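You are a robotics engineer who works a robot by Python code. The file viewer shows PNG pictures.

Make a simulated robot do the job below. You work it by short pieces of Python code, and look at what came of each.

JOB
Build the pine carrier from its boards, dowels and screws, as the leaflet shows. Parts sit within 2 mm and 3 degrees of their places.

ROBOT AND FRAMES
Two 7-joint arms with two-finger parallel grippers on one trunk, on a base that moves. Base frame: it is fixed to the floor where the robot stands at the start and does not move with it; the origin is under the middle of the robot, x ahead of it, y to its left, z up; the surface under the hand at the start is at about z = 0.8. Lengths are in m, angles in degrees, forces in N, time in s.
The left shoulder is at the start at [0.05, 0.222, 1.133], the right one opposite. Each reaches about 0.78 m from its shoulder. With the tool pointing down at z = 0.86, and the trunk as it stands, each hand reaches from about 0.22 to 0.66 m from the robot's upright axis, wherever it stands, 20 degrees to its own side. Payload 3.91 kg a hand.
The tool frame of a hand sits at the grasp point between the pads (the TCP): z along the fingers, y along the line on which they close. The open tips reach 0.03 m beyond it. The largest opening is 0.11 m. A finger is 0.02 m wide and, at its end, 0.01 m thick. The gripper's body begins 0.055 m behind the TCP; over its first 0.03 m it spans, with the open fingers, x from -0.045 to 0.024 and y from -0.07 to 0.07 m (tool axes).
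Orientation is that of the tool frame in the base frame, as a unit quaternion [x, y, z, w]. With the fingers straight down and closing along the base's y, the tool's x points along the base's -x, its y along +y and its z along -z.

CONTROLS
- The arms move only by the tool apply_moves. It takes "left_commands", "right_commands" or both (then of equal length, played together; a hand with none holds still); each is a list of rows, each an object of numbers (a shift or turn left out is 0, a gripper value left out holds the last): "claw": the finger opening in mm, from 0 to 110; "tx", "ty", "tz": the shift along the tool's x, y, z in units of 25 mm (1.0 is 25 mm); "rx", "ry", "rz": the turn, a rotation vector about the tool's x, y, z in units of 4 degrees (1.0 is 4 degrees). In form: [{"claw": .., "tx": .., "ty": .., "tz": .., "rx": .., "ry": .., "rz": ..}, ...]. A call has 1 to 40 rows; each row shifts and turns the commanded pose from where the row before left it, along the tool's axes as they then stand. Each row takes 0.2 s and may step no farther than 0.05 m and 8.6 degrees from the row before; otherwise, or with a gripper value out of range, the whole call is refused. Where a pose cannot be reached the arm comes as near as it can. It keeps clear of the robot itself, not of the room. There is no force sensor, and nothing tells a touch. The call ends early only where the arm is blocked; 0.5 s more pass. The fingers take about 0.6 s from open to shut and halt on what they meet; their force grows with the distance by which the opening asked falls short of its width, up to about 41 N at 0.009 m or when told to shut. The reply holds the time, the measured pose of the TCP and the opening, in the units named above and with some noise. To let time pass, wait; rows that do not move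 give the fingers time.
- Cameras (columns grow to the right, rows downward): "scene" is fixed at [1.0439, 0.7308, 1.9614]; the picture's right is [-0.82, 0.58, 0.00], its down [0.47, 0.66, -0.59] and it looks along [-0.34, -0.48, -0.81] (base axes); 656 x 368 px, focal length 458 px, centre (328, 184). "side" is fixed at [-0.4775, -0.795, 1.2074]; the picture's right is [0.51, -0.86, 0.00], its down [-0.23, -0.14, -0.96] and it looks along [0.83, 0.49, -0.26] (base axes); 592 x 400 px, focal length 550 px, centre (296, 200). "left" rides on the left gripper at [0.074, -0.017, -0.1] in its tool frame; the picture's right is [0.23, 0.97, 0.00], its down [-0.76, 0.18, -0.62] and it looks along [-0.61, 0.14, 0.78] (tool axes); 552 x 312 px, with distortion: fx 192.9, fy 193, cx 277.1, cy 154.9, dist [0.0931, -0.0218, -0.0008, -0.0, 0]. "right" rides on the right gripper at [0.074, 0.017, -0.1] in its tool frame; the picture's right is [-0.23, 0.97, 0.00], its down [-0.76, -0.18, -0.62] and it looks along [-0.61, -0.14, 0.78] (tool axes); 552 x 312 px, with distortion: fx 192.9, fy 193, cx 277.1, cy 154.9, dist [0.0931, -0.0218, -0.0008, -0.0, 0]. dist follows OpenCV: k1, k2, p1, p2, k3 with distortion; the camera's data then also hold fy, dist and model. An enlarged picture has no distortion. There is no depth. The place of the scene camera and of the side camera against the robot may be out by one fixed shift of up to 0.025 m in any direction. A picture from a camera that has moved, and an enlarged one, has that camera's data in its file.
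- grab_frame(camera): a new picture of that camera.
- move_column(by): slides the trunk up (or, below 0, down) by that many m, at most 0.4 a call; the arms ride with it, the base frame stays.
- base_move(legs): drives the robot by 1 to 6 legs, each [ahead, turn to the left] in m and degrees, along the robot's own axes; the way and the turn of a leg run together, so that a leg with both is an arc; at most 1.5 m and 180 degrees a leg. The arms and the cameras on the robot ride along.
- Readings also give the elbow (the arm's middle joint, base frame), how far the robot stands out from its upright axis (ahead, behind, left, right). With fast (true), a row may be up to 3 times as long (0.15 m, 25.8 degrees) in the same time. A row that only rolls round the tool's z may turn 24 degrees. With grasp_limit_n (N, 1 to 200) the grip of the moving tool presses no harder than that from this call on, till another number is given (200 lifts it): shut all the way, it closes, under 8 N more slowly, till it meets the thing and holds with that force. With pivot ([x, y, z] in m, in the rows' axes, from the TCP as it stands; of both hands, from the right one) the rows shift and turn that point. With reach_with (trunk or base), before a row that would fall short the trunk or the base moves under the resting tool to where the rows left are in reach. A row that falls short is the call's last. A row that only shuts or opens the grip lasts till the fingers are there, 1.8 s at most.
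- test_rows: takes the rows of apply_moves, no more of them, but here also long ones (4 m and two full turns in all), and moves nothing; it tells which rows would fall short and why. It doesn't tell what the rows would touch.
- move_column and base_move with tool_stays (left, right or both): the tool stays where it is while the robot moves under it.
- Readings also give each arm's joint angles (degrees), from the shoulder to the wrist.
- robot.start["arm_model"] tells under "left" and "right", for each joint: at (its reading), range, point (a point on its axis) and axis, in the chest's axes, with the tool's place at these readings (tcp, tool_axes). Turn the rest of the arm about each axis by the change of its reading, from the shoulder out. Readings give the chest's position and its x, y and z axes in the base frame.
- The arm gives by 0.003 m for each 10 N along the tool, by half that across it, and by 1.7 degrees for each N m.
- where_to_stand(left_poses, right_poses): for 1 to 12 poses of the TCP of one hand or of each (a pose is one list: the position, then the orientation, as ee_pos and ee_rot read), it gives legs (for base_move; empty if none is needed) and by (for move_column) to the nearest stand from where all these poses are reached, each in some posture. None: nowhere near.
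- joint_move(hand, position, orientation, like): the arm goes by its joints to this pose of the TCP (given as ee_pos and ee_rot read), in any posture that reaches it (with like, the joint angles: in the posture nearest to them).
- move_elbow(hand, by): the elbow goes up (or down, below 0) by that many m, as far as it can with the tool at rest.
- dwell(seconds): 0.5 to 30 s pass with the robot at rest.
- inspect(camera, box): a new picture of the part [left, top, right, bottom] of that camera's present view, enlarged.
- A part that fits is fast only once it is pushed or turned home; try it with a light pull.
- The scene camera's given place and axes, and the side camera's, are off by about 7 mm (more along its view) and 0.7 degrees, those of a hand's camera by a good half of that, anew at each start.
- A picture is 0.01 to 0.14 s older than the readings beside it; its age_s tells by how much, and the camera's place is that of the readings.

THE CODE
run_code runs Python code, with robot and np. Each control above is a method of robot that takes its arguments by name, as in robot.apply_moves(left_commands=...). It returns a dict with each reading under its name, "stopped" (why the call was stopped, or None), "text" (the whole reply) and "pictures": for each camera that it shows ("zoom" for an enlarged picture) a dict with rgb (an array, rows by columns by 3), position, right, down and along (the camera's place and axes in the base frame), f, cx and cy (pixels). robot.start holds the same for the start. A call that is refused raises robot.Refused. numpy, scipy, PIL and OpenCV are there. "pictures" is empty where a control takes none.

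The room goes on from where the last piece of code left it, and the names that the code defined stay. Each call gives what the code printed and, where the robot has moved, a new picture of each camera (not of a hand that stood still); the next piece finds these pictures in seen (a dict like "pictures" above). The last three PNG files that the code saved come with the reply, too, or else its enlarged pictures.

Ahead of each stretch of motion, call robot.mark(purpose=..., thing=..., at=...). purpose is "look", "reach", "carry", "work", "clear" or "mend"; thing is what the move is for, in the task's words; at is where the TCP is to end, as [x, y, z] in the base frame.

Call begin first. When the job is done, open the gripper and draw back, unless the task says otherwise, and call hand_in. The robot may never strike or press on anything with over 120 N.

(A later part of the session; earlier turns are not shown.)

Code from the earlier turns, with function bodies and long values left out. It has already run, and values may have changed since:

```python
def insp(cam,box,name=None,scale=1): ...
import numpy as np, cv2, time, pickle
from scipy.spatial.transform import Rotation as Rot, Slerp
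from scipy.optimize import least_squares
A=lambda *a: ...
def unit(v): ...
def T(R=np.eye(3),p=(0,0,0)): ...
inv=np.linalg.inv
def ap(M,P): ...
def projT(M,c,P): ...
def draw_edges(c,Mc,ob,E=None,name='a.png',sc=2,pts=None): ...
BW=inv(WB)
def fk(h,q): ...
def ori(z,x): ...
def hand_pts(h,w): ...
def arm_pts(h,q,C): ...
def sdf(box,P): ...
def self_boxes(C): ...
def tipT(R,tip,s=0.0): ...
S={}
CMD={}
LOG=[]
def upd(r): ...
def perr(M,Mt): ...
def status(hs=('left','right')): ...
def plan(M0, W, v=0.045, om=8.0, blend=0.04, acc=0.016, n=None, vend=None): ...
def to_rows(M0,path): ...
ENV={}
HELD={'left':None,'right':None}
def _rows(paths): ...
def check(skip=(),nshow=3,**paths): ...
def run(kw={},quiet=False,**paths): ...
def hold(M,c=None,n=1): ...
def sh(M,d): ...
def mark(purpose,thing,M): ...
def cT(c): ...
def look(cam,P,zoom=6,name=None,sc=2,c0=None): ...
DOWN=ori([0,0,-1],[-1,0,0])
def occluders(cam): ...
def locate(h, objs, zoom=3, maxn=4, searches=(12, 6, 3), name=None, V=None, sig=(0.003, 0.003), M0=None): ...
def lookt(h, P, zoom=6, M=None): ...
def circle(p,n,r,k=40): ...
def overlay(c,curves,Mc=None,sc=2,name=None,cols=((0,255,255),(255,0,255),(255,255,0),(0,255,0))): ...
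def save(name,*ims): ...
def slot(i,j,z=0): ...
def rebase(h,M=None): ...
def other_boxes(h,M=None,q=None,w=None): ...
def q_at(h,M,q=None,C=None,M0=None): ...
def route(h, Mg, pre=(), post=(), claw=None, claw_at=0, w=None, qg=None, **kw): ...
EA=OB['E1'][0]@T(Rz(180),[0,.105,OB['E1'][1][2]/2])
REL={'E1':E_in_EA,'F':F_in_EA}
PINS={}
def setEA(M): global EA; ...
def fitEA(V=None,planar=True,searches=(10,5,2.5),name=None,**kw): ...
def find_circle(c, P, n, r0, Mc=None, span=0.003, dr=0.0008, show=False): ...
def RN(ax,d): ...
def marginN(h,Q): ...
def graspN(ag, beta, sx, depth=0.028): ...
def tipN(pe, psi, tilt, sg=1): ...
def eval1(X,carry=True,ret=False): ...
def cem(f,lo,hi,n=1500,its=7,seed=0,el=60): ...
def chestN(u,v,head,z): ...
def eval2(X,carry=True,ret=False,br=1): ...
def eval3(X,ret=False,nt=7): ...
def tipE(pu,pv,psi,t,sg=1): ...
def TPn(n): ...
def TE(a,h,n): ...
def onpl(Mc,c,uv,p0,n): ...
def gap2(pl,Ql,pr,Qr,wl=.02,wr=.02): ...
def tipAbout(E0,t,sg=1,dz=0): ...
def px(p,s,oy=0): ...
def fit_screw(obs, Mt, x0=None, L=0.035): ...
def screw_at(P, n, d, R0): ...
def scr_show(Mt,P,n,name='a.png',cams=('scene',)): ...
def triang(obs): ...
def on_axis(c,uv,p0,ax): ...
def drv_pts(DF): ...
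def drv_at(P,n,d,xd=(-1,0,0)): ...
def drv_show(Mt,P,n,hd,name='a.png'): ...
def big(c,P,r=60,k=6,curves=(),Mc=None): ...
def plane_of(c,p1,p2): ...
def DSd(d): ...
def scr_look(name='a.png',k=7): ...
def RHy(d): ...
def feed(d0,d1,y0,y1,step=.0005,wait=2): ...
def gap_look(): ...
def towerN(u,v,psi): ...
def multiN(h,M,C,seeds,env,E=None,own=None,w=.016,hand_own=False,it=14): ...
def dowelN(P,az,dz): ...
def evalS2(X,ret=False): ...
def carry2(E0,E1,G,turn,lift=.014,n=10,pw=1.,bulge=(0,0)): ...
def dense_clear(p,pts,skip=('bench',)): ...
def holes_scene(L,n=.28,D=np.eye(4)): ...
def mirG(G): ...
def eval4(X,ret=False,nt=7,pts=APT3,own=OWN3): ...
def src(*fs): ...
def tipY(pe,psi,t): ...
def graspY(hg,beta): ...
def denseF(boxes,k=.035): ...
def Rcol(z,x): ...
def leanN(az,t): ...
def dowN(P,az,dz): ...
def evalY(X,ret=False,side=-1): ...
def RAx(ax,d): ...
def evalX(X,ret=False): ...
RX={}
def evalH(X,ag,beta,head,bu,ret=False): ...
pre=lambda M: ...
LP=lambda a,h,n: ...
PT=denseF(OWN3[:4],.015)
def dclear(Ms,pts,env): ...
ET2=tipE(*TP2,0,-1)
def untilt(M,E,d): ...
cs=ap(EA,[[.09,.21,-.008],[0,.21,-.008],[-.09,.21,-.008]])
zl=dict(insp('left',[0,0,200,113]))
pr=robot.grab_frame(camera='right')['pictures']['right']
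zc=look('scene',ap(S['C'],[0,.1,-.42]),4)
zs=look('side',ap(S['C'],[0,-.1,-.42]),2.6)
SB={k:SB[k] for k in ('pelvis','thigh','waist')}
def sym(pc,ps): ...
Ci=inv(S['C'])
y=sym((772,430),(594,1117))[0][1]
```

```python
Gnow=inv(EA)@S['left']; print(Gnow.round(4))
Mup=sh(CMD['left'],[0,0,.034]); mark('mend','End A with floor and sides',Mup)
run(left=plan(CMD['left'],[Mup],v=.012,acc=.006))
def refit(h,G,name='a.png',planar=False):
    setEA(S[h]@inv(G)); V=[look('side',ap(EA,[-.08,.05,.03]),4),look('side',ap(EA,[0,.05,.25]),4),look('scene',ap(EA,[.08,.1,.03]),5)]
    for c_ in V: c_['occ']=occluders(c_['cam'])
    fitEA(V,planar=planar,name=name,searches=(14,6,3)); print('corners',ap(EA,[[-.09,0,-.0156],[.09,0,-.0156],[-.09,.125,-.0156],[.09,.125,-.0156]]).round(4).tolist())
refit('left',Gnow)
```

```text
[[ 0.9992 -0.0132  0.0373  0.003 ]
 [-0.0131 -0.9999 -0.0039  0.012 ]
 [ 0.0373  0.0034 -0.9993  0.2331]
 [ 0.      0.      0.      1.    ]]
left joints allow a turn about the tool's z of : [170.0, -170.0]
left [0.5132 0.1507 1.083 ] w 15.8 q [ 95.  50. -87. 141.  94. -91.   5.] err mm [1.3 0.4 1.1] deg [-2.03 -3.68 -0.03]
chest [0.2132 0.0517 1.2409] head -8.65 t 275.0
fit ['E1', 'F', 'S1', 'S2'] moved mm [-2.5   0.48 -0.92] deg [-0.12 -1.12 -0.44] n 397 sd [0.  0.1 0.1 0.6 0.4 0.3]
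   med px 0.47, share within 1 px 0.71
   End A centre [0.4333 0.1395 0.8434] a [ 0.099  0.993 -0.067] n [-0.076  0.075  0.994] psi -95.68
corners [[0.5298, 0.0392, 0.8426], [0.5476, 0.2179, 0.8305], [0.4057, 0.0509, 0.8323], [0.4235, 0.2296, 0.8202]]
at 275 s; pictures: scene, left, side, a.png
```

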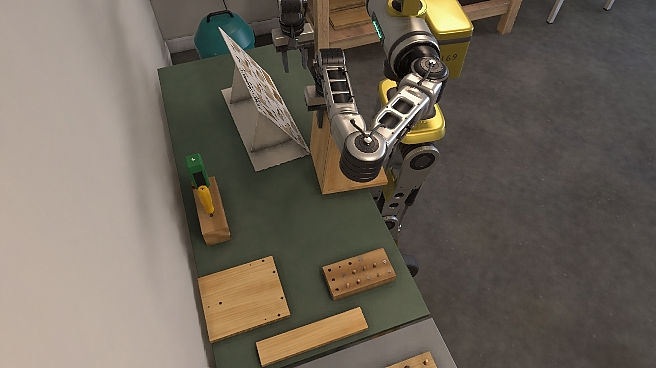

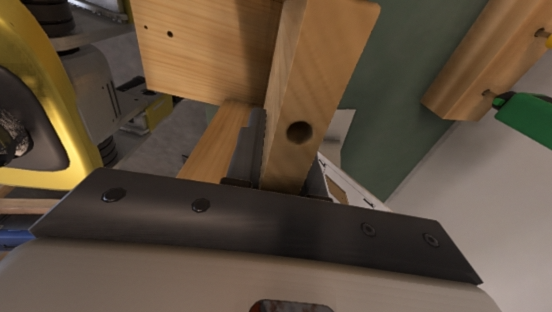

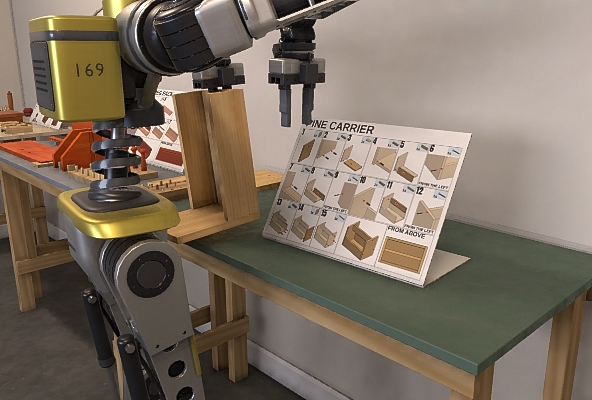

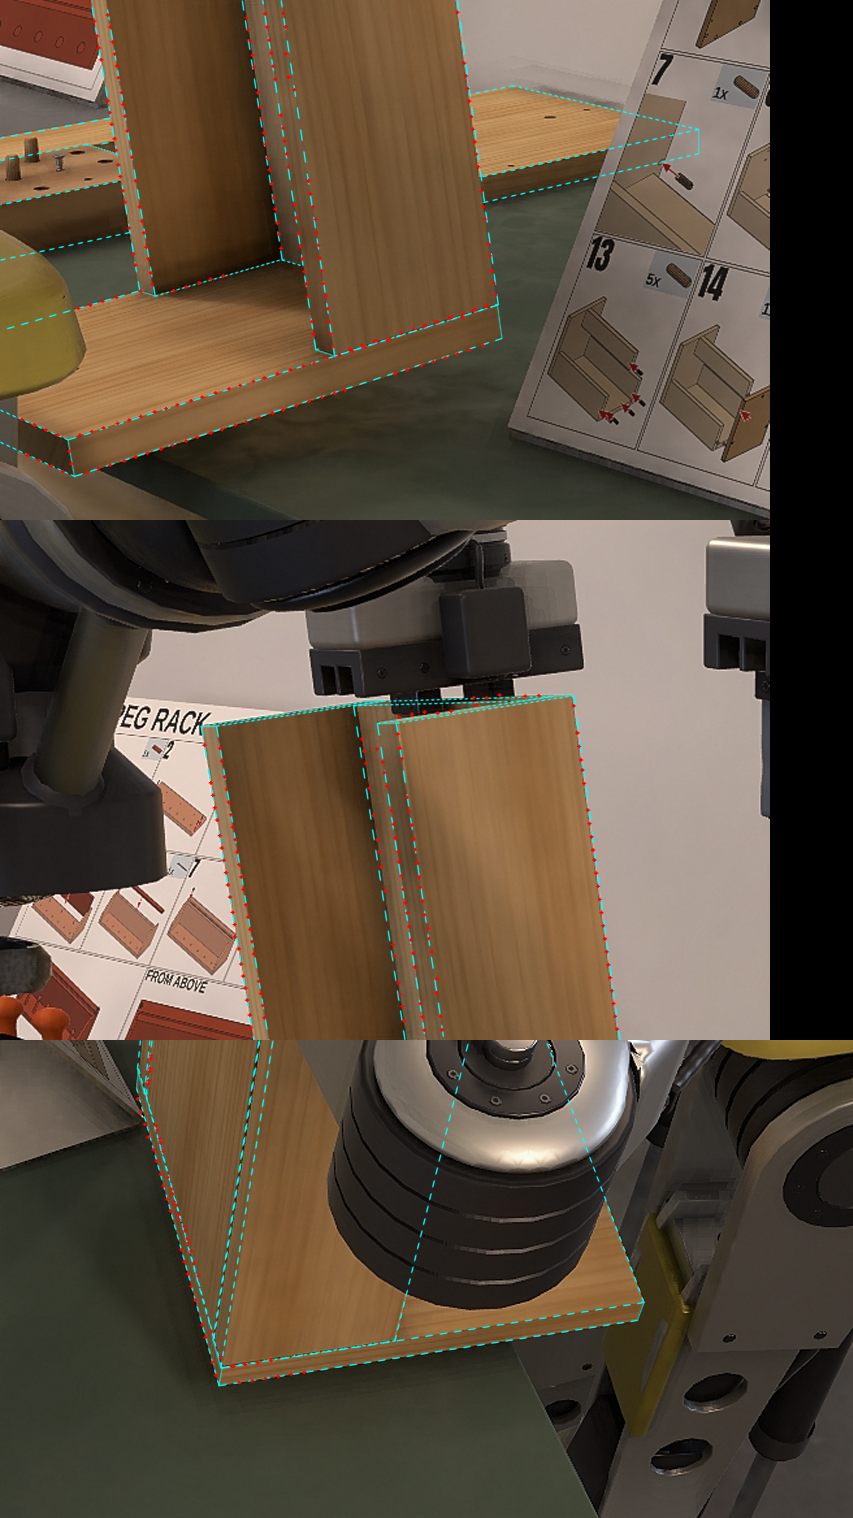

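```python
print(LOG[-1]['text'])
for r in LOG[-7:]:
    if 'left_ee_pos' in r:
        M=BW@T(Rot.from_quat(r['left_ee_rot']).as_matrix(),r['left_ee_pos']); C=BW@T(np.array(r['chest axes']).T,r['chest position']); F=C@fk('left',np.radians(r['left_joint angles']))[0]
        print(r['clock'],r['left_joint angles'],M[:3,2].round(3),F[:3,2].round(3),C[:3,2].round(4),r['left_elbow'])
print(np.degrees(q_at('left',CMD['left'])).round(1))
print(robot.test_rows(left_commands=[{'tx':0.0}])['text'])
```

```text
clock: 275.0
left_ee_pos: [0.5349, 0.0052, 1.083]
left_ee_rot: [0.826, 0.562, 0.007, 0.036]
left_gripper_width: 0.0158
left_joint angles: [95.0, 49.5, -86.6, 141.2, 93.7, -90.7, 4.7]
left_elbow: [0.6327, 0.2798, 1.2585]
right_ee_pos: [0.4829, -0.2246, 1.0998]
right_ee_rot: [0.811, 0.585, 0.017, -0.011]
right_gripper_width: 0.0448
right_joint angles: [115.2, 34.8, -106.1, 124.2, -73.2, 75.5, -11.5]
right_elbow: [0.3216, -0.4675, 1.3466]
left joints allow a turn about the tool's z of: [170.0, -170.0]
trunk travel left (down, up): [-0.482, 0.0]
robot x, y, heading: [0.2255, -0.0074, -24.6]
stands out: [0.387, 0.293, 0.496, 0.441]
chest position: [0.2192, -0.0083, 1.2409]
chest axes: [[0.9103, -0.414, -0.0004], [0.414, 0.9103, -0.0003], [0.0005, 0.0001, 1.0]]
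262.6 [90.8, 69.2, -91.9, 125.5, 89.1, -89.0, 80.0] [ 0.009  0.005 -1.   ] [ 0.009  0.006 -1.   ] [-0.0026 -0.001   1.    ] [0.5828, 0.367, 1.2352]
263.4 [90.7, 69.2, -91.9, 125.5, 88.9, -88.9, 79.9] [ 0.013  0.006 -1.   ] [ 0.012  0.006 -1.   ] [-0.0033 -0.0012  1.    ] [0.5791, 0.369, 1.2327]
265.7 [90.6, 68.5, -90.5, 107.5, 90.4, -90.1, 62.6] [-0.006  0.    -1.   ] [-0.003 -0.001 -1.   ] [0. 0. 1.] [0.5838, 0.3655, 1.2361]
266.5 [90.5, 68.7, -90.4, 107.7, 90.3, -90.1, 62.8] [-0.004  0.001 -1.   ] [-0.002  0.    -1.   ] [-0.0002 -0.0002  1.    ] [0.5857, 0.3682, 1.2407]
271.7 [92.2, 41.4, -91.6, 135.8, 88.7, -89.0, 9.5] [ 0.04  -0.004 -0.999] [ 0.041 -0.005 -0.999] [0.0005 0.0002 1.    ] [0.6466, 0.2397, 1.247]
273.9 [91.8, 49.1, -89.7, 139.3, 89.2, -88.4, 4.6] [ 0.045 -0.037 -0.998] [ 0.044 -0.037 -0.998] [ 0.0001 -0.0011  1.    ] [0.6373, 0.2805, 1.2488]
275.0 [95.0, 49.5, -86.6, 141.2, 93.7, -90.7, 4.7] [ 0.064 -0.035 -0.997] [ 0.063 -0.035 -0.997] [0.0005 0.0002 1.    ] [0.6327, 0.2798, 1.2585]
[ 94.8  48.1 -87.  138.3  97.  -92.    3.4]
every row is in reach
at 275 s; pictures: scene, side
```

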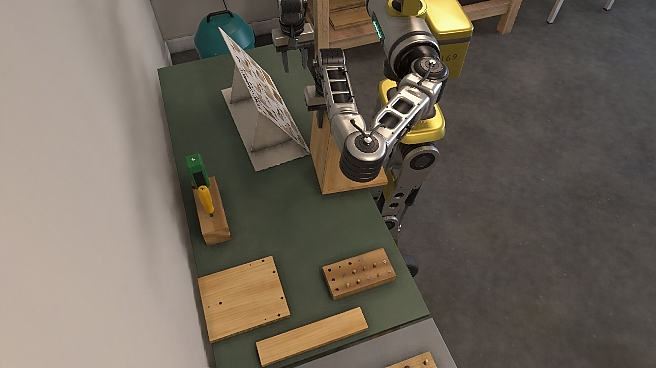

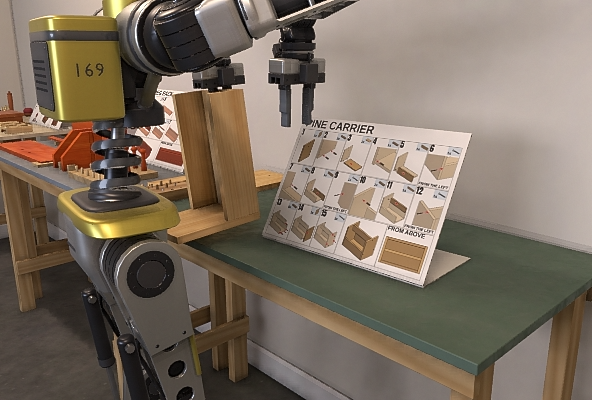

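```python
def tr(h,M,n=1):
    R,_=_rows({h:plan(CMD[h],[M],n=n)}); return robot.test_rows(**R)['text'][:600]
M=CMD['left']
for nm,Mx in (('-u 3cm',sh(M,[-.03,-.03,0])),('-u 7cm',sh(M,[-.07,-.08,0])),('tilt 10',untilt(M,ET2,10)),('tilt 25',untilt(M,ET2,25)),('tilt 45',untilt(M,ET2,45))): print(nm,':',tr('left',Mx))
print(ap(inv(S['C']),ap(EA,[[.09,.21,-.008],[-.09,.21,-.008]])))
```

```text
-u 3cm : every row is in reach
-u 7cm : every row is in reach
tilt 10 : every row is in reach
tilt 25 : every row is in reach
tilt 45 : every row is in reach
[[ 0.0962  0.2032 -0.4201]
 [ 0.1055  0.0238 -0.408 ]]
at 275 s; pictures: scene, side
```

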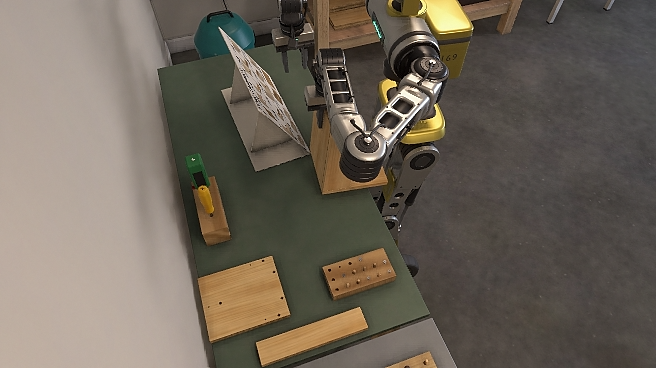

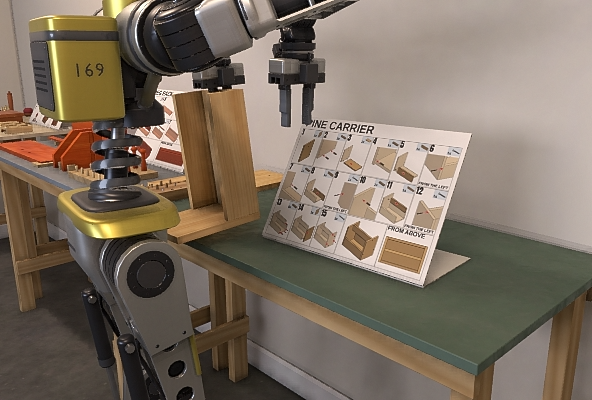

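```python
def tlong(h,Ms):
    rows=to_rows(CMD[h],[(m,None) for m in Ms]); return robot.test_rows(**{h+'_commands':rows})
C=S['C']
for z in (-.42,-.32):
  for y in (-.17,):
    R0=C[:3,:3]@ori([-.6,0,-.8],[0,-1,0]); Ms=[T(R0,ap(C,[.26,-.2,z]))]+[T(R0,ap(C,[x,y,z])) for x in np.arange(.2,-.021,-.01)]
    t=tlong('right',Ms); print(z,y,t['text'][:900]); print([k for k in t])
```

```text
-0.42 -0.17 right hand would fall short: row 1, 2, 3, 4, 5, 6, 7, 8, 9, 10, 11, 12, 13, 14, 15, 16, 17, 18, 19, 20, 21, 22, 23, 24 (row 1: joint 7 at its end (1 is at the shoulder); short by 0.077 m and 43.0 degrees; no clear posture reaches the last pose from here; it does with the base -0.2 m ahead and 0.0 to the left; with reach_with the robot looks for a place from which the rows are in reach)
['stopped', 'text', 'right hand would fall short', 'pictures']
-0.32 -0.17 right hand would fall short: row 1, 2, 3, 4, 5, 6, 7, 8, 9, 10, 11, 12, 13, 14, 15, 16, 17, 18, 19, 20, 21, 22, 23, 24 (row 1: joint 6, 7 at its end (1 is at the shoulder); short by 0.044 m and 35.0 degrees; the last pose is in reach with the trunk moved by -0.4 m; with reach_with the robot looks for a place from which the rows are in reach)
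['stopped', 'text', 'right hand would fall short', 'pictures']
at 275 s; pictures: scene, side
```

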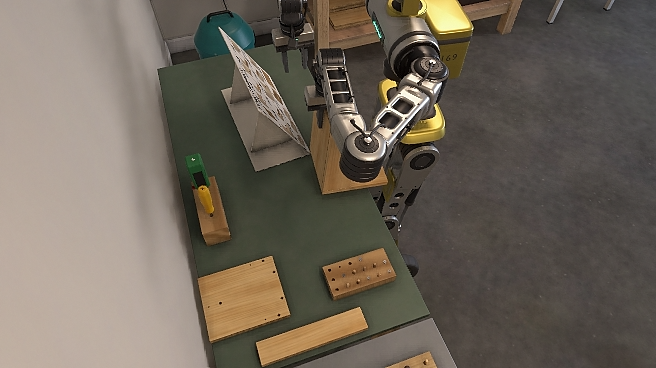

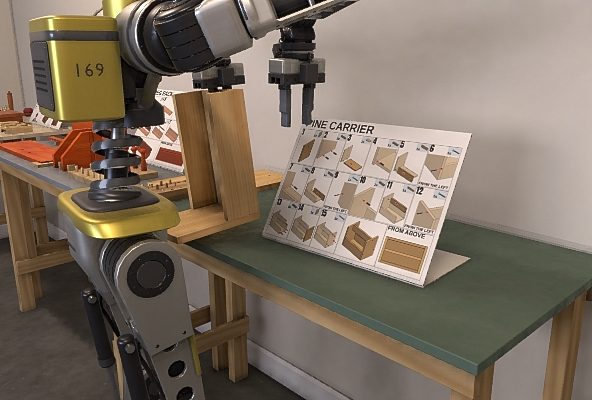

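```python
import re
for z in (-.46,-.42,-.37,-.32,-.26,-.2):
  for y in (-.22,-.14,-.05):
    zt=unit([-.45,.1,-.8]) if z<-.3 else unit([-.45,.5,-.6]); R0=C[:3,:3]@ori(zt,[0,1,0]); xs=np.arange(.24,-.041,-.01)
    Ms=[T(R0,ap(C,[.3,y,z+.1]))]+[tipT(R0,ap(C,[x,y,z])) for x in xs]
    t=tlong('right',Ms)['text']; m=re.search(r'\(row (\d+): ([^;]*;[^;]*)',t)
    print(z,y,(round(xs[max(0,int(m.group(1))-2)],2),m.group(2)) if m else t[:80])
```

```text
-0.46 -0.22 (np.float64(0.01), "the arm would meet the robot's body; short by 0.013 m and 0.0 degrees")
-0.46 -0.14 (np.float64(0.11), "the arm would meet the robot's body; short by 0.012 m and 0.0 degrees")
-0.46 -0.05 (np.float64(0.11), "the arm would meet the robot's body; short by 0.012 m and 0.0 degrees")
-0.42 -0.22 (np.float64(0.01), "the arm would meet the robot's body; short by 0.012 m and 0.0 degrees")
-0.42 -0.14 (np.float64(0.12), "the arm would meet the robot's body; short by 0.007 m and 0.0 degrees")
-0.42 -0.05 (np.float64(0.12), "the arm would meet the robot's body; short by 0.007 m and 0.0 degrees")
-0.37 -0.22 (np.float64(0.05), 'joint 4 at its end (1 is at the shoulder); short by 0.009 m and 0.0 degrees')
-0.37 -0.14 (np.float64(0.12), "the arm would meet the robot's body; short by 0.007 m and 0.0 degrees")
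-0.37 -0.05 (np.float64(0.12), "the arm would meet the robot's body; short by 0.007 m and 0.0 degrees")
-0.32 -0.22 (np.float64(0.1), 'joint 4 at its end (1 is at the shoulder); short by 0.011 m and 0.0 degrees')
-0.32 -0.14 (np.float64(0.12), "the arm would meet the robot's body; short by 0.007 m and 0.0 degrees")
-0.32 -0.05 (np.float64(0.12), "the arm would meet the robot's body; short by 0.007 m and 0.0 degrees")
-0.26 -0.22 (np.float64(0.07), 'joint 4 at its end (1 is at the shoulder); short by 0.008 m and 0.0 degrees')
-0.26 -0.14 (np.float64(0.12), "the arm would meet the robot's body; short by 0.006 m and 0.0 degrees")
-0.26 -0.05 (np.float64(0.12), "the arm would meet the robot's body; short by 0.006 m and 0.0 degrees")
-0.2 -0.22 (np.float64(0.1), 'joint 4 at its end (1 is at the shoulder); short by 0.01 m and 0.0 degrees')
-0.2 -0.14 (np.float64(0.14), 'joint 4 at its end (1 is at the shoulder); short by 0.005 m and 0.0 degrees')
-0.2 -0.05 (np.float64(0.13), 'joint 4 at its end (1 is at the shoulder); short by 0.012 m and 0.0 degrees')
at 275 s; pictures: scene, side
```

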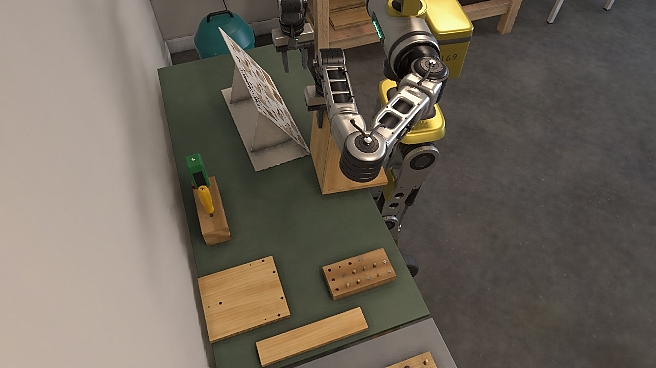

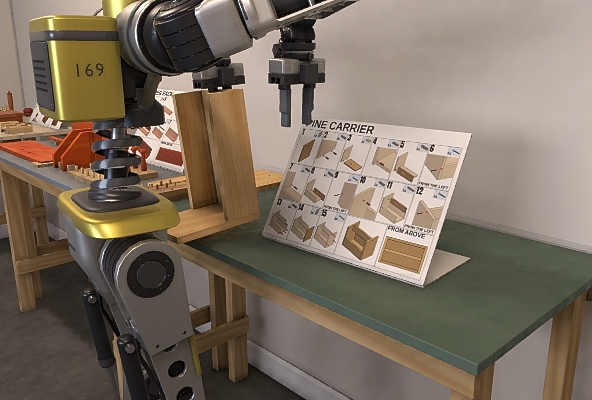

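```python
_sb_old=self_boxes
def self_boxes(C):
    B=_sb_old(C); B['torso']=(C@T(p=[-.023,0,-.35]),A(.254,.35,.56)); return B
SB0=self_boxes(np.eye(4))
def clearance(h,M,w,q,C,env,skip=(),held=None):
    out=[]; p,r,n=hand_pts(h,w); p=ap(M,p)
    if held is not None: p=np.vstack([p,ap(M,held)]); r=np.r_[r,np.zeros(len(held))]; n=n+['held']*len(held)
    if q is not None:
        p2,r2,n2=arm_pts(h,q,C); p=np.vstack([p,p2]); r=np.r_[r,r2]; n=n+n2
    n=np.array(n); E=dict(env); E.update(self_boxes(C))
    for k,b in E.items():
        if k in skip: continue
        d=sdf(b,p)-r
        for s in skip:
            if isinstance(s,tuple) and s[1] in (k,'*'): d[n==s[0]]=9
        if k in ('chest','head','waist','torso'): d[n=='upper']=9
        if k=='torso': d[r>.04]+=.012
        i=np.argmin(d); out.append((round(float(d[i]),4),str(n[i]),k))
    return sorted(out)
_chestN=chestN
def chestN(u,v,head,z): return _chestN(u,.052+(.213-u)*.152,head,z)
for key,hd,bu in (('f',(-8.66,-8.64),(.14,.2)),('g',(-20,5),(.14,.2))):
    x,s=cem(evalX,[-.05,-15,.48,.0,250,hd[0],bu[0],90,0,-60],[-.0,15,.53,.12,280,hd[1],bu[1],200,32,90],n=300,its=9,el=30)
    print(x.round(3),round(s*1e3,1)); evalX(x[None],True); RX[key]=x
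```

```text
[ -0.007  -5.867   0.517   0.061 261.252  -8.655   0.183 196.203  29.257   0.385] 16.0
{'Rd': 16, 'Rm': 23, 'scr9': 45, 'drv9': 20, 'scr12': 23, 'drv12': 42, 'pick': 16} {'R0': [97, -9, -95, 89, -84, 78, 8], 'R18': [94, 18, -92, 115, -91, 64, 8], 'R36': [84, 46, -91, 130, -91, 47, -9], 'R54': [66, 68, -88, 127, -60, 33, -61], 'R72': [39, 71, -76, 109, -19, 46, -116], 'R90': [27, 58, -74, 79, -5, 74, -138], 'scr9': [64, 66, -120, 115, 17, 45, 115], 'drv9': [44, 88, -109, 118, 34, 52, 95], 'scr12': [7, 56, -61, 110, -51, 62, -39], 'drv12': [-37, 75, -49, 106, 20, 62, 83], 'pick': [73, 17, -71, 51, 50, -69, 43]}
[ -0.047 -15.      0.492   0.    251.325 -18.611   0.157 191.876  32.    -13.469] 22.2
{'Rd': 22, 'Rm': 22, 'scr9': 47, 'drv9': 22, 'scr12': 30, 'drv12': 35, 'pick': 22} {'R0': [96, -10, -94, 86, -86, 71, 6], 'R18': [92, 17, -90, 114, -92, 57, 7], 'R36': [82, 46, -87, 128, -87, 41, -12], 'R54': [58, 68, -77, 126, -48, 34, -69], 'R72': [31, 71, -65, 109, -13, 52, -117], 'R90': [22, 58, -65, 79, -2, 82, -134], 'scr9': [64, 64, -119, 114, 17, 44, 115], 'drv9': [44, 87, -109, 118, 34, 51, 95], 'scr12': [11, 53, -63, 107, -51, 66, -34], 'drv12': [-37, 79, -49, 112, 24, 54, 93], 'pick': [71, 30, -69, 57, 51, -70, 45]}
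at 275 s; pictures: none, as the robot has not moved
```

```python
C0=S['C'].copy(); Gnow=inv(EA)@S['left']
mark('mend','End A with floor and sides',S['left'])
r=upd(robot.base_move(legs=[[-.036,0]],tool_stays='left')); print(r['text'][:100])
CMD['right']=S['C']@inv(C0)@CMD['right']; status()
refit('left',Gnow); print((inv(EA)@S['left']).round(4))
```

```text
clock: 276.3
left_ee_pos: [0.532, 0.009, 1.0822]
left_ee_rot: [0.826, 0.564, -0.001, 0.002]
left_gri
left [0.5094 0.1536 1.0822] w 15.7 q [ 94.  48. -87. 132.  96. -92.  -3.] err mm [-2.6  3.3  0.3] deg [-0.23 -0.1   0.16]
right [ 0.488  -0.0794  1.0985] w 44.8 q [ 115.   35. -106.  124.  -73.   76.  -12.] err mm [ 3.8 -1.3 -0.2] deg [ 0.24 -0.21 -0.07]
chest [0.1772 0.0583 1.2395] head -8.60 t 276.3
fit ['E1', 'F', 'S1', 'S2'] moved mm [-0.42 -0.58  0.19] deg [-0.04  0.5  -0.15] n 432 sd [0.1 0.1 0.1 0.6 0.4 0.3]
   med px 0.65, share within 1 px 0.66
   End A centre [0.4134 0.149  0.8485] a [ 0.094  0.995 -0.044] n [-0.005  0.044  0.999] psi -95.42
corners [[0.5095, 0.049, 0.8378], [0.5264, 0.228, 0.8299], [0.385, 0.0607, 0.8366], [0.402, 0.2397, 0.8288]]
[[ 0.9992 -0.0022  0.0397  0.0034]
 [-0.0025 -1.      0.0068  0.0077]
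 [ 0.0397 -0.0069 -0.9992  0.2332]
 [ 0.      0.      0.      1.    ]]
at 276 s; pictures: scene, right, left, side, a.png
```

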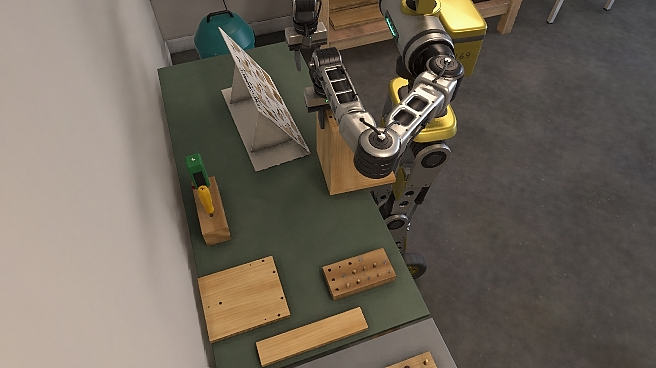

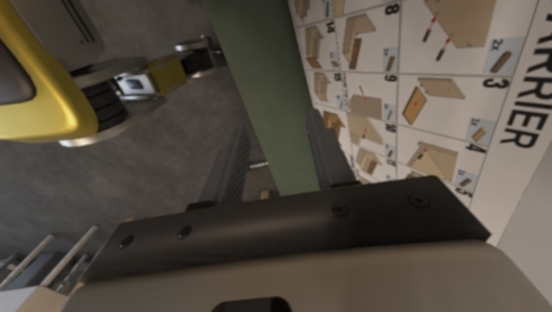

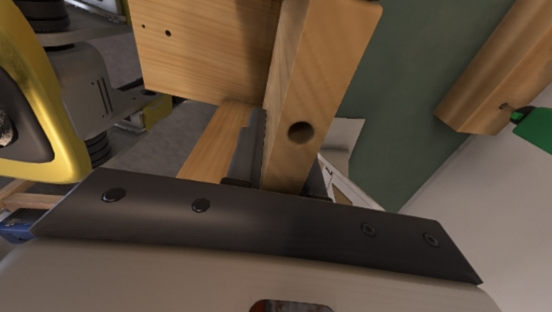

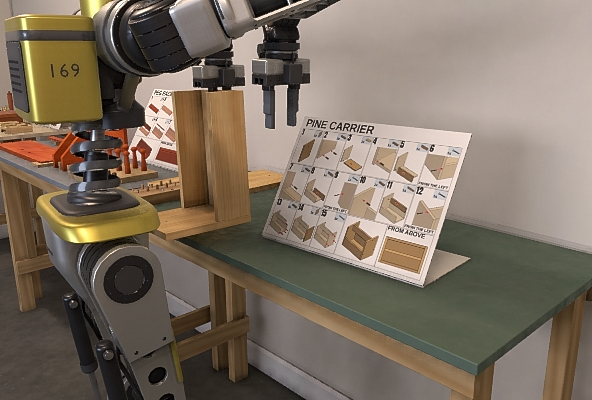

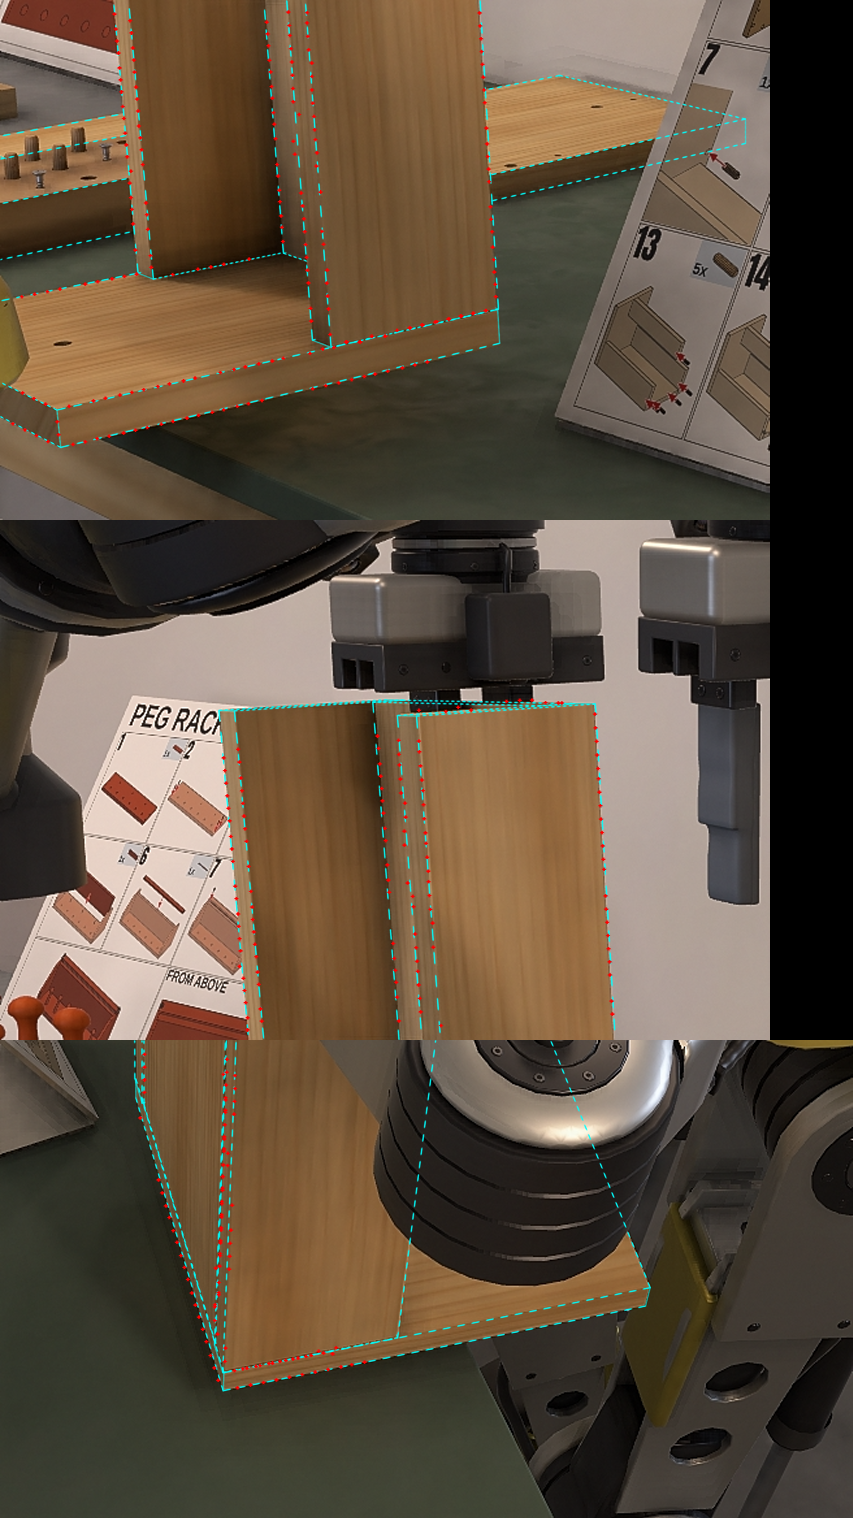

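```python
Gnow=inv(EA)@S['left']; rebase('left',S['left'])
TP2=(.514,.062,261.5); ET2=tipE(*TP2,0,-1); AG2,BE2=-.015,-5.; G2=mirG(graspN(A([AG2]),A([BE2]),-np.ones(1)))[0]
def envNow(h,extra=()):
    e={k:v for k,v in ENV.items() if k not in list(REL)+['bench']+list(PINS)}; e.update(other_boxes(h)); e.update(self_boxes(S['C'])); return e
Mf=ET2@Gnow; W=[sh(Mf,[0,0,.022]),sh(Mf,[0,0,.008]),sh(Mf,[0,0,-.001])]
p=plan(CMD['left'],W[:2],blend=.004,v=.012,acc=.005,vend=.004)+plan(W[1],W[2:],v=.004,acc=.004)
cl=dclear([m for m,_ in p[1:]],ap(inv(Gnow),PT),envNow('left')); print(len(p),cl); assert cl[0][0]>=12
mark('carry','End A with floor and sides',Mf); run(left=p); refit('left',Gnow)
```

```text
8 [(16, 'torso'), (31, 'sheet'), (32, 'plate'), (64, 'thigh')]
left joints allow a turn about the tool's z of : [160.0, -180.0]
left [0.5216 0.1557 1.0474] w 15.7 q [ 90.  46. -91. 129.  90. -92.  -7.] err mm [ 1.4  0.2 -0.2] deg [ 0.06 -0.31  0.1 ]
chest [0.1778 0.0579 1.2396] head -8.60 t 278.2
fit ['E1', 'F', 'S1', 'S2'] moved mm [-0.19 -0.84  1.78] deg [0.02 0.25 0.08] n 422 sd [0.  0.1 0.  0.5 0.4 0.3]
   med px 0.43, share within 1 px 0.69
   End A centre [0.4255 0.1659 0.8157] a [0.145 0.989 0.002] n [-0.001 -0.002  1.   ] psi -98.32
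corners [[0.5163, 0.0617, 0.8], [0.5424, 0.2398, 0.8003], [0.3927, 0.0798, 0.7999], [0.4187, 0.2579, 0.8002]]
at 278 s; pictures: scene, left, side, a.png
```

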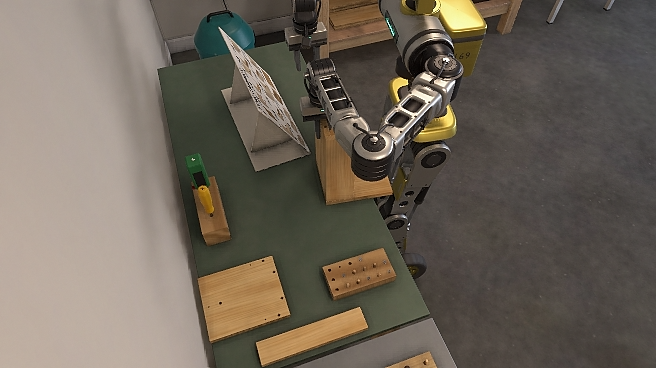

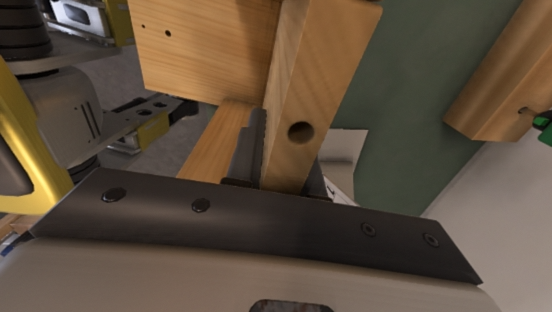

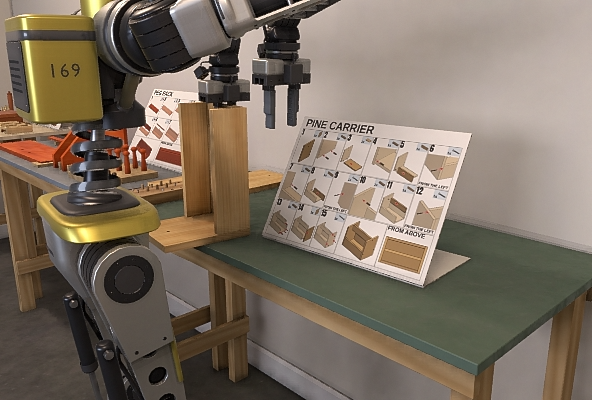

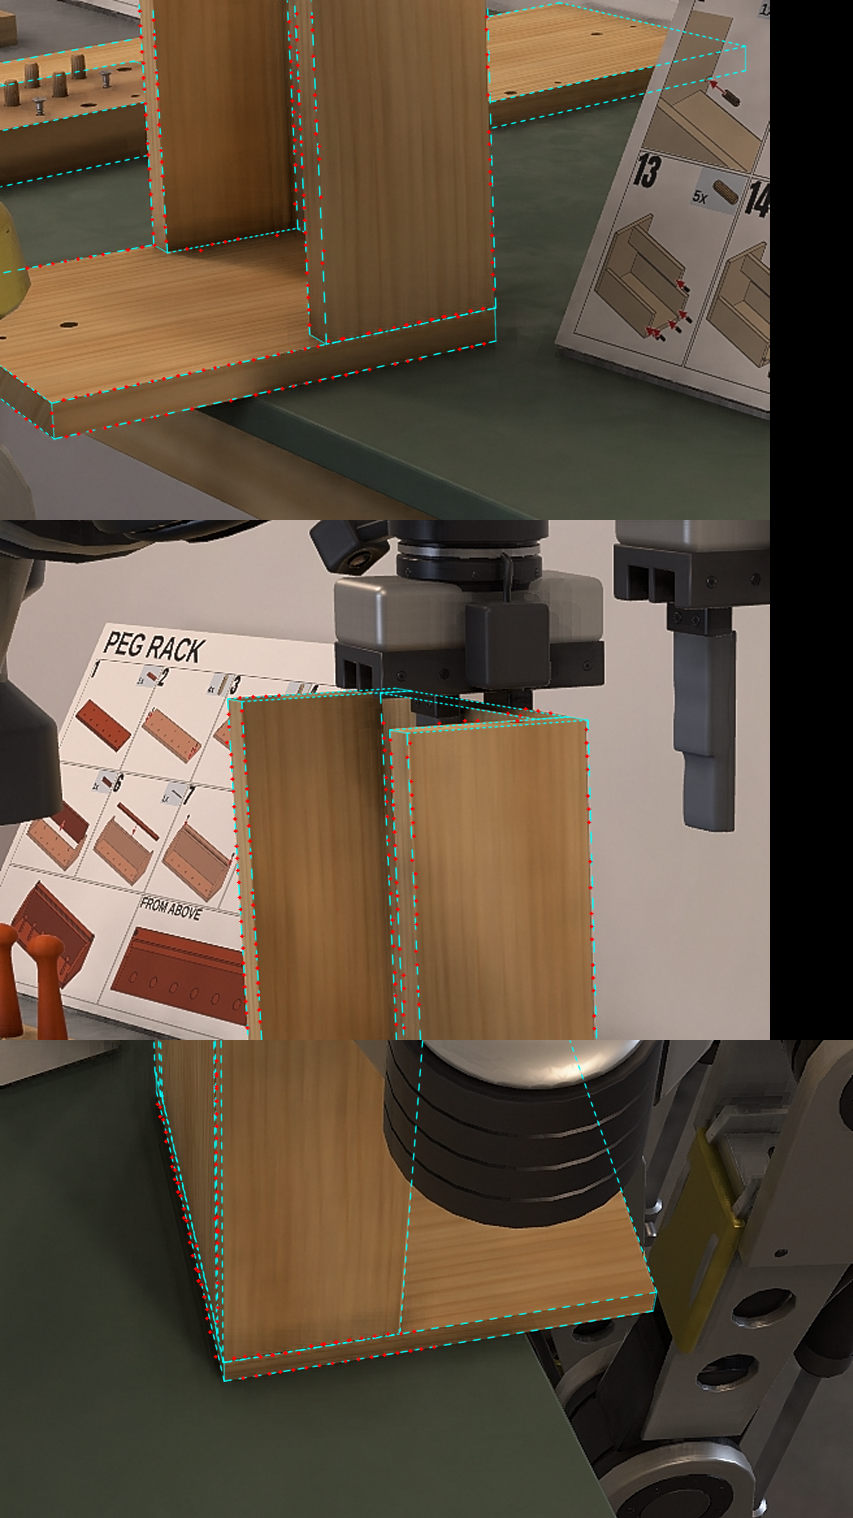

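```python
setEA(tipE(.5163,.0617,261.7,0,-1)); ET2=EA.copy(); HELD['left']=None
print(DOWN)
SP=slot(1,1); GSp=tipT(DOWN,SP+[-.0004,.0003,.0016]); Hov=sh(GSp,[0,0,.03])
Lup=CMD['left']@T(p=[0,0,-.10]); 
WL=route('left',sh(Hov,[0,0,.03]),pre=[Lup],post=[Hov],claw=18,claw_at=3,w=.04,qg=[70,50,-85,105,80,-70,30],mg=.035)
pL=hold(CMD['left'],40,2)+plan(CMD['left'],WL,blend=.025)
GR=ET2@G2; pR=plan(CMD['right'],[sh(CMD['right'],[.005,.02,.055]),sh(GR,[0,0,.105]),GR],blend=.025,vend=.008); pR=hold(CMD['right'],None,11)+pR
check(left=pL,right=pR,nshow=4)
Q=[]; print(len(pL),len(pR))
```

```text
[[-1.  0.  0.]
 [ 0.  1.  0.]
 [ 0.  0. -1.]]
optpath left costs [0.032] len 0.48 q end [ 75.  89. -99.  99.  86. -66.  19.]
left 20 rows; ik err 0.0 mm; limit margin (12, 6, 6); q end [  72.   87. -102.   96.   85.  -61.   20.] clear [(6, 'box', 'F', 0), (10, 'tip', 'F', 2), (16, 'tip', 'pins', 19), (28, 'box', 'S1', 0)]
right 23 rows; ik err 0.0 mm; limit margin (9, 2, 21); q end [ 109.  -14. -107.   85.  -70.   66.    3.] clear [(6, 'box', 'F', 22), (15, 'tip', 'F', 18), (28, 'tip', 'S1', 15), (34, 'box', 'S1', 22)]
arm gap (0.073, 'box', 'cam', 4)
test_rows: every row is in reach 
20 23
at 278 s; pictures: scene, side
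```

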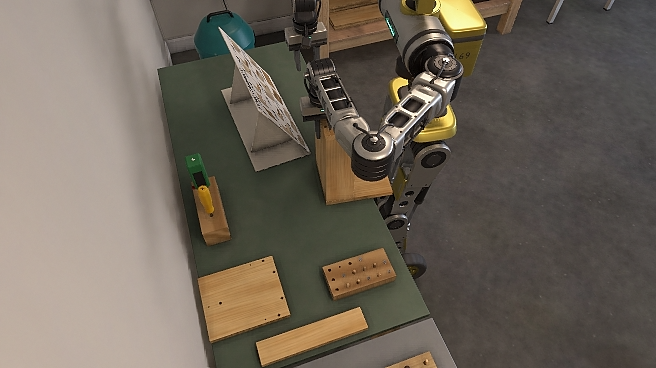

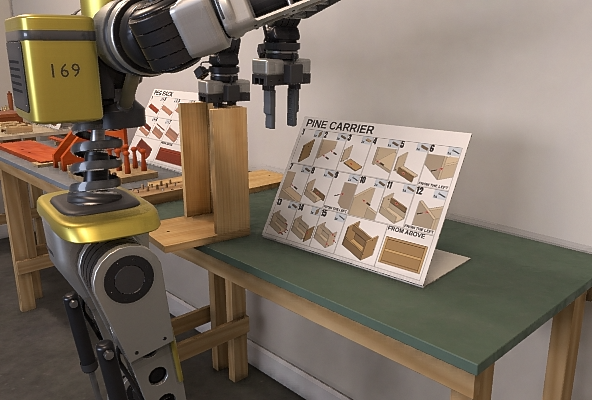

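```python
mark('reach','screw',GSp); run(left=pL,right=pR)
Mr=locate('right',['F','S1','S2','E1','B'],name='b.png',sig=(.003,.003),searches=(12,6,3)); print(perr(Mr,GR))
Ml=locate('left',['B','E2','H'],sig=(.003,.003)); print(perr(Ml,Hov))
hp=SP+[0,0,.009]; z=lookt('left',hp,6,Ml); Pc,rr,sc=find_circle(dict(z,rgb=255-z['rgb']),hp,[0,0,1],.004,span=.003,dr=.0003); print((Pc-SP)*1e3,rr,sc)
save('a.png',overlay(z,[circle(hp,[0,0,1],.004,16),circle(Pc,[0,0,1],rr,16),circle(SP,[0,0,1],.0025,12)]))
```

```text
left joints allow a turn about the tool's z of : [190.0, -150.0]
right joints allow a turn about the tool's z of : [150.0, -170.0]
left [0.5815 0.4912 0.8927] w 17.7 q [ 68.  86. -97.  96.  85. -61.  20.] err mm [-0.1 -0.9  0.6] deg [-0.08 -0.24 -0.17]
right [0.5255 0.1645 1.0504] w 44.8 q [ 108.  -13. -107.   86.  -70.   66.    3.] err mm [ 1.9 -2.3  1.7] deg [ 0.23 -0.15 -0.07]
chest [0.1769 0.0569 1.2429] head -8.60 t 284.1
locate right seen-read mm [ 1.15 -0.79 -0.13] deg [0.07 0.25 0.12] n 223 med 0.25 sd [0.03 0.04 0.07 0.78 0.21 0.58]
(array([ 3.0754, -3.0588,  1.5626]), array([0.2922, 0.0925, 0.0478]))
locate left seen-read mm [ 0.77 -2.95 -0.18] deg [0.22 0.06 0.1 ] n 175 med 0.22 sd [0.2  0.06 0.09 0.77 1.6  0.8 ]
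(array([ 0.6501, -3.8365,  0.4115]), array([ 0.1401, -0.1867, -0.0773]))
[-0.42  0.1   9.  ] 0.0039000000000000003 0.47906644143410704
at 284 s; pictures: scene, right, left, side, b.png, a.png
```

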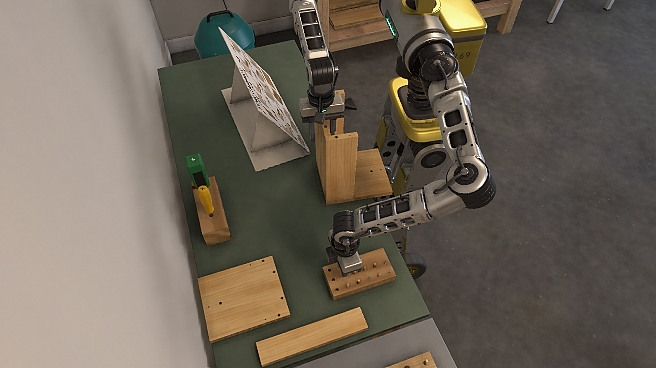

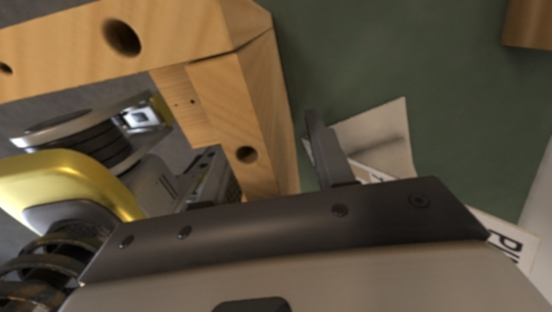

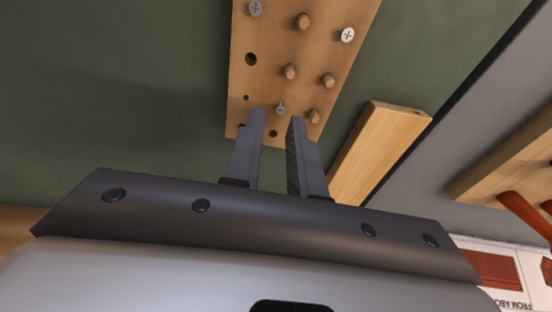

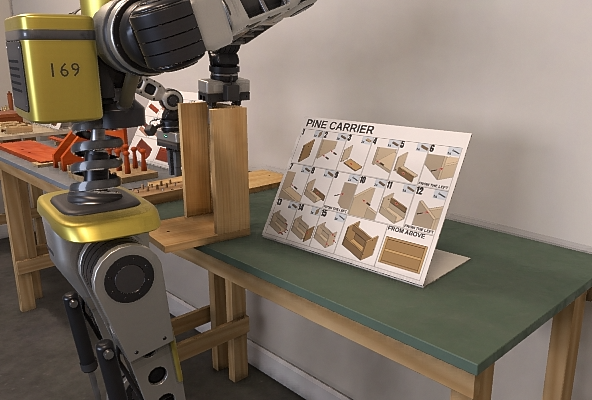

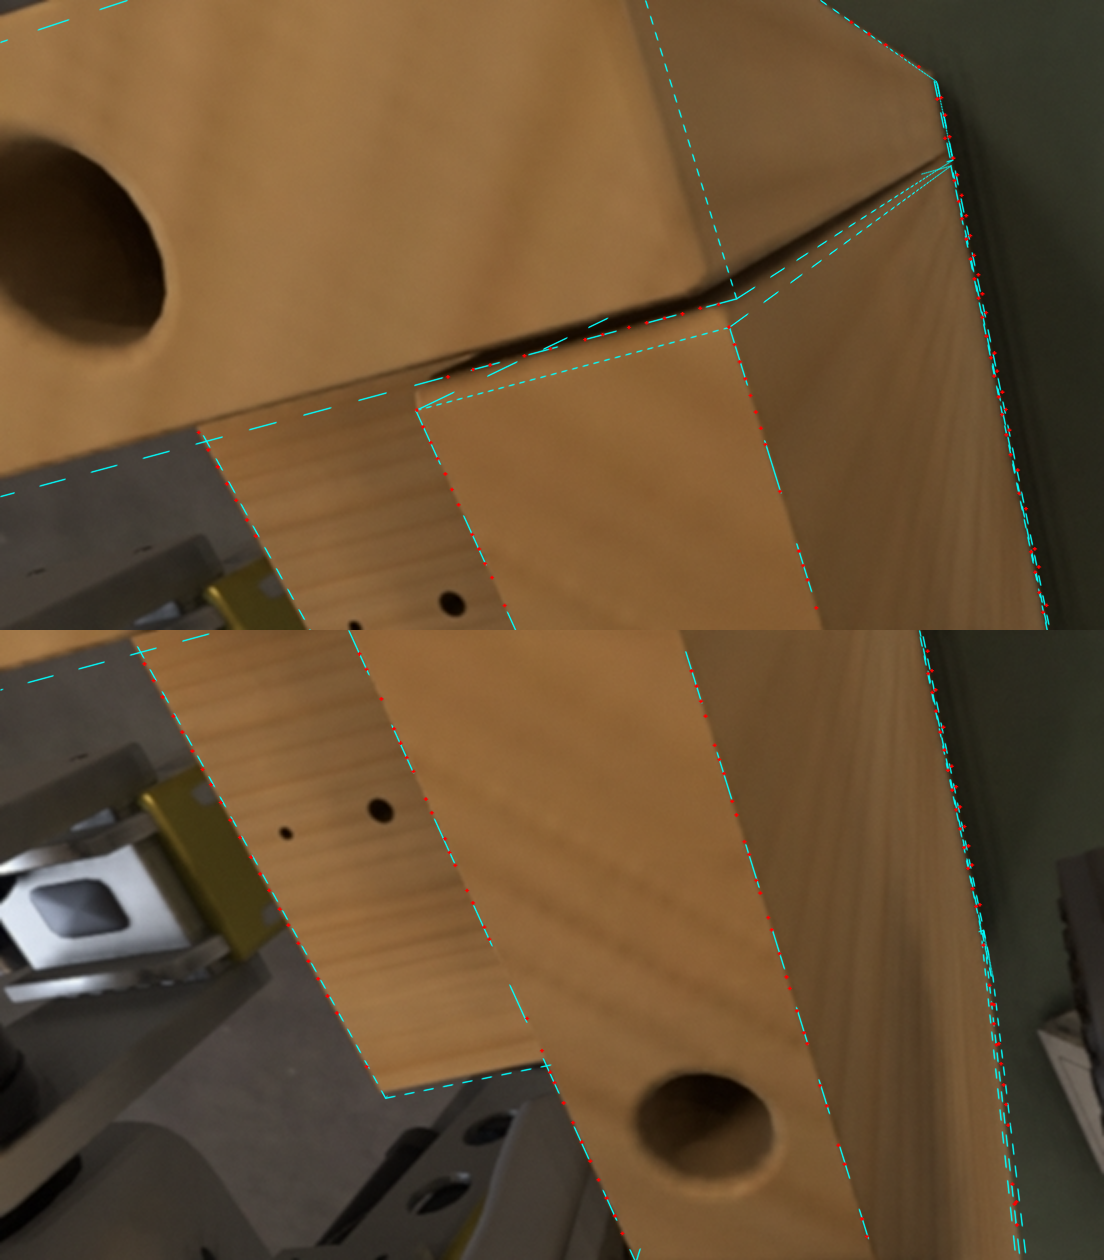

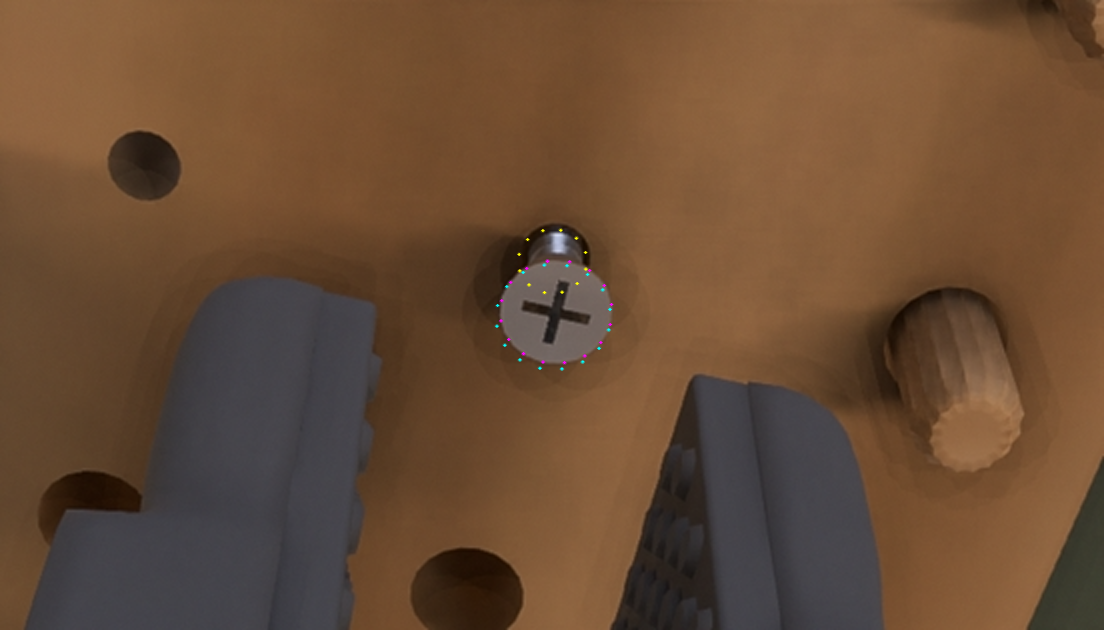

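```python
rebase('left'); rebase('right'); GSp=tipT(DOWN,A(Pc[0],Pc[1],SP[2]+.0016))
run(left=plan(CMD['left'],[sh(GSp,[0,0,.012]),GSp],acc=.007,blend=.004),right=plan(CMD['right'],[GR])+hold(GR,24))
Ml=locate('left',['B','E2','H'],sig=(.003,.003)); print(perr(Ml,GSp))
Mr=locate('right',['F','S1','E1'],sig=(.003,.003),searches=(12,6,3)); print(perr(Mr,GR))
z=lookt('left',hp,6,Ml); save('a.png',overlay(z,[circle(Pc,[0,0,1],rr,16),circle(ap(Ml,[0,0,.0226]),[0,0,1],.004,12)]))
```

```text
left joints allow a turn about the tool's z of : [190.0, -150.0]
right joints allow a turn about the tool's z of : [140.0, -170.0]
left [0.5803 0.4952 0.8609] w 17.7 q [ 65.  84. -99.  93.  85. -57.  19.] err mm [-1.2  3.4 -1.2] deg [-0.08 -0.24 -0.29]
right [0.5242 0.1676 1.0481] w 23.6 q [ 109.  -13. -106.   86.  -70.   67.    3.] err mm [ 0.6  0.8 -0.6] deg [ 0.14 -0.08 -0.07]
chest [0.1766 0.0567 1.235 ] head -8.60 t 285.4
locate left seen-read mm [ 1.13 -2.66  0.5 ] deg [0.13 0.01 0.2 ] n 156 med 0.19 sd [0.14 0.04 0.06 0.6  1.5  0.76]
(array([-0.1108,  0.6972, -0.7088]), array([ 0.0455, -0.2351, -0.0836]))
locate right seen-read mm [-0.43 -3.27  0.36] deg [0.11 0.19 0.11] n 165 med 0.21 sd [0.04 0.03 0.06 0.62 0.2  0.78]
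(array([ 0.2135, -2.4777, -0.2449]), array([0.2513, 0.1113, 0.0346]))
at 285 s; pictures: scene, right, left, side, a.png
```

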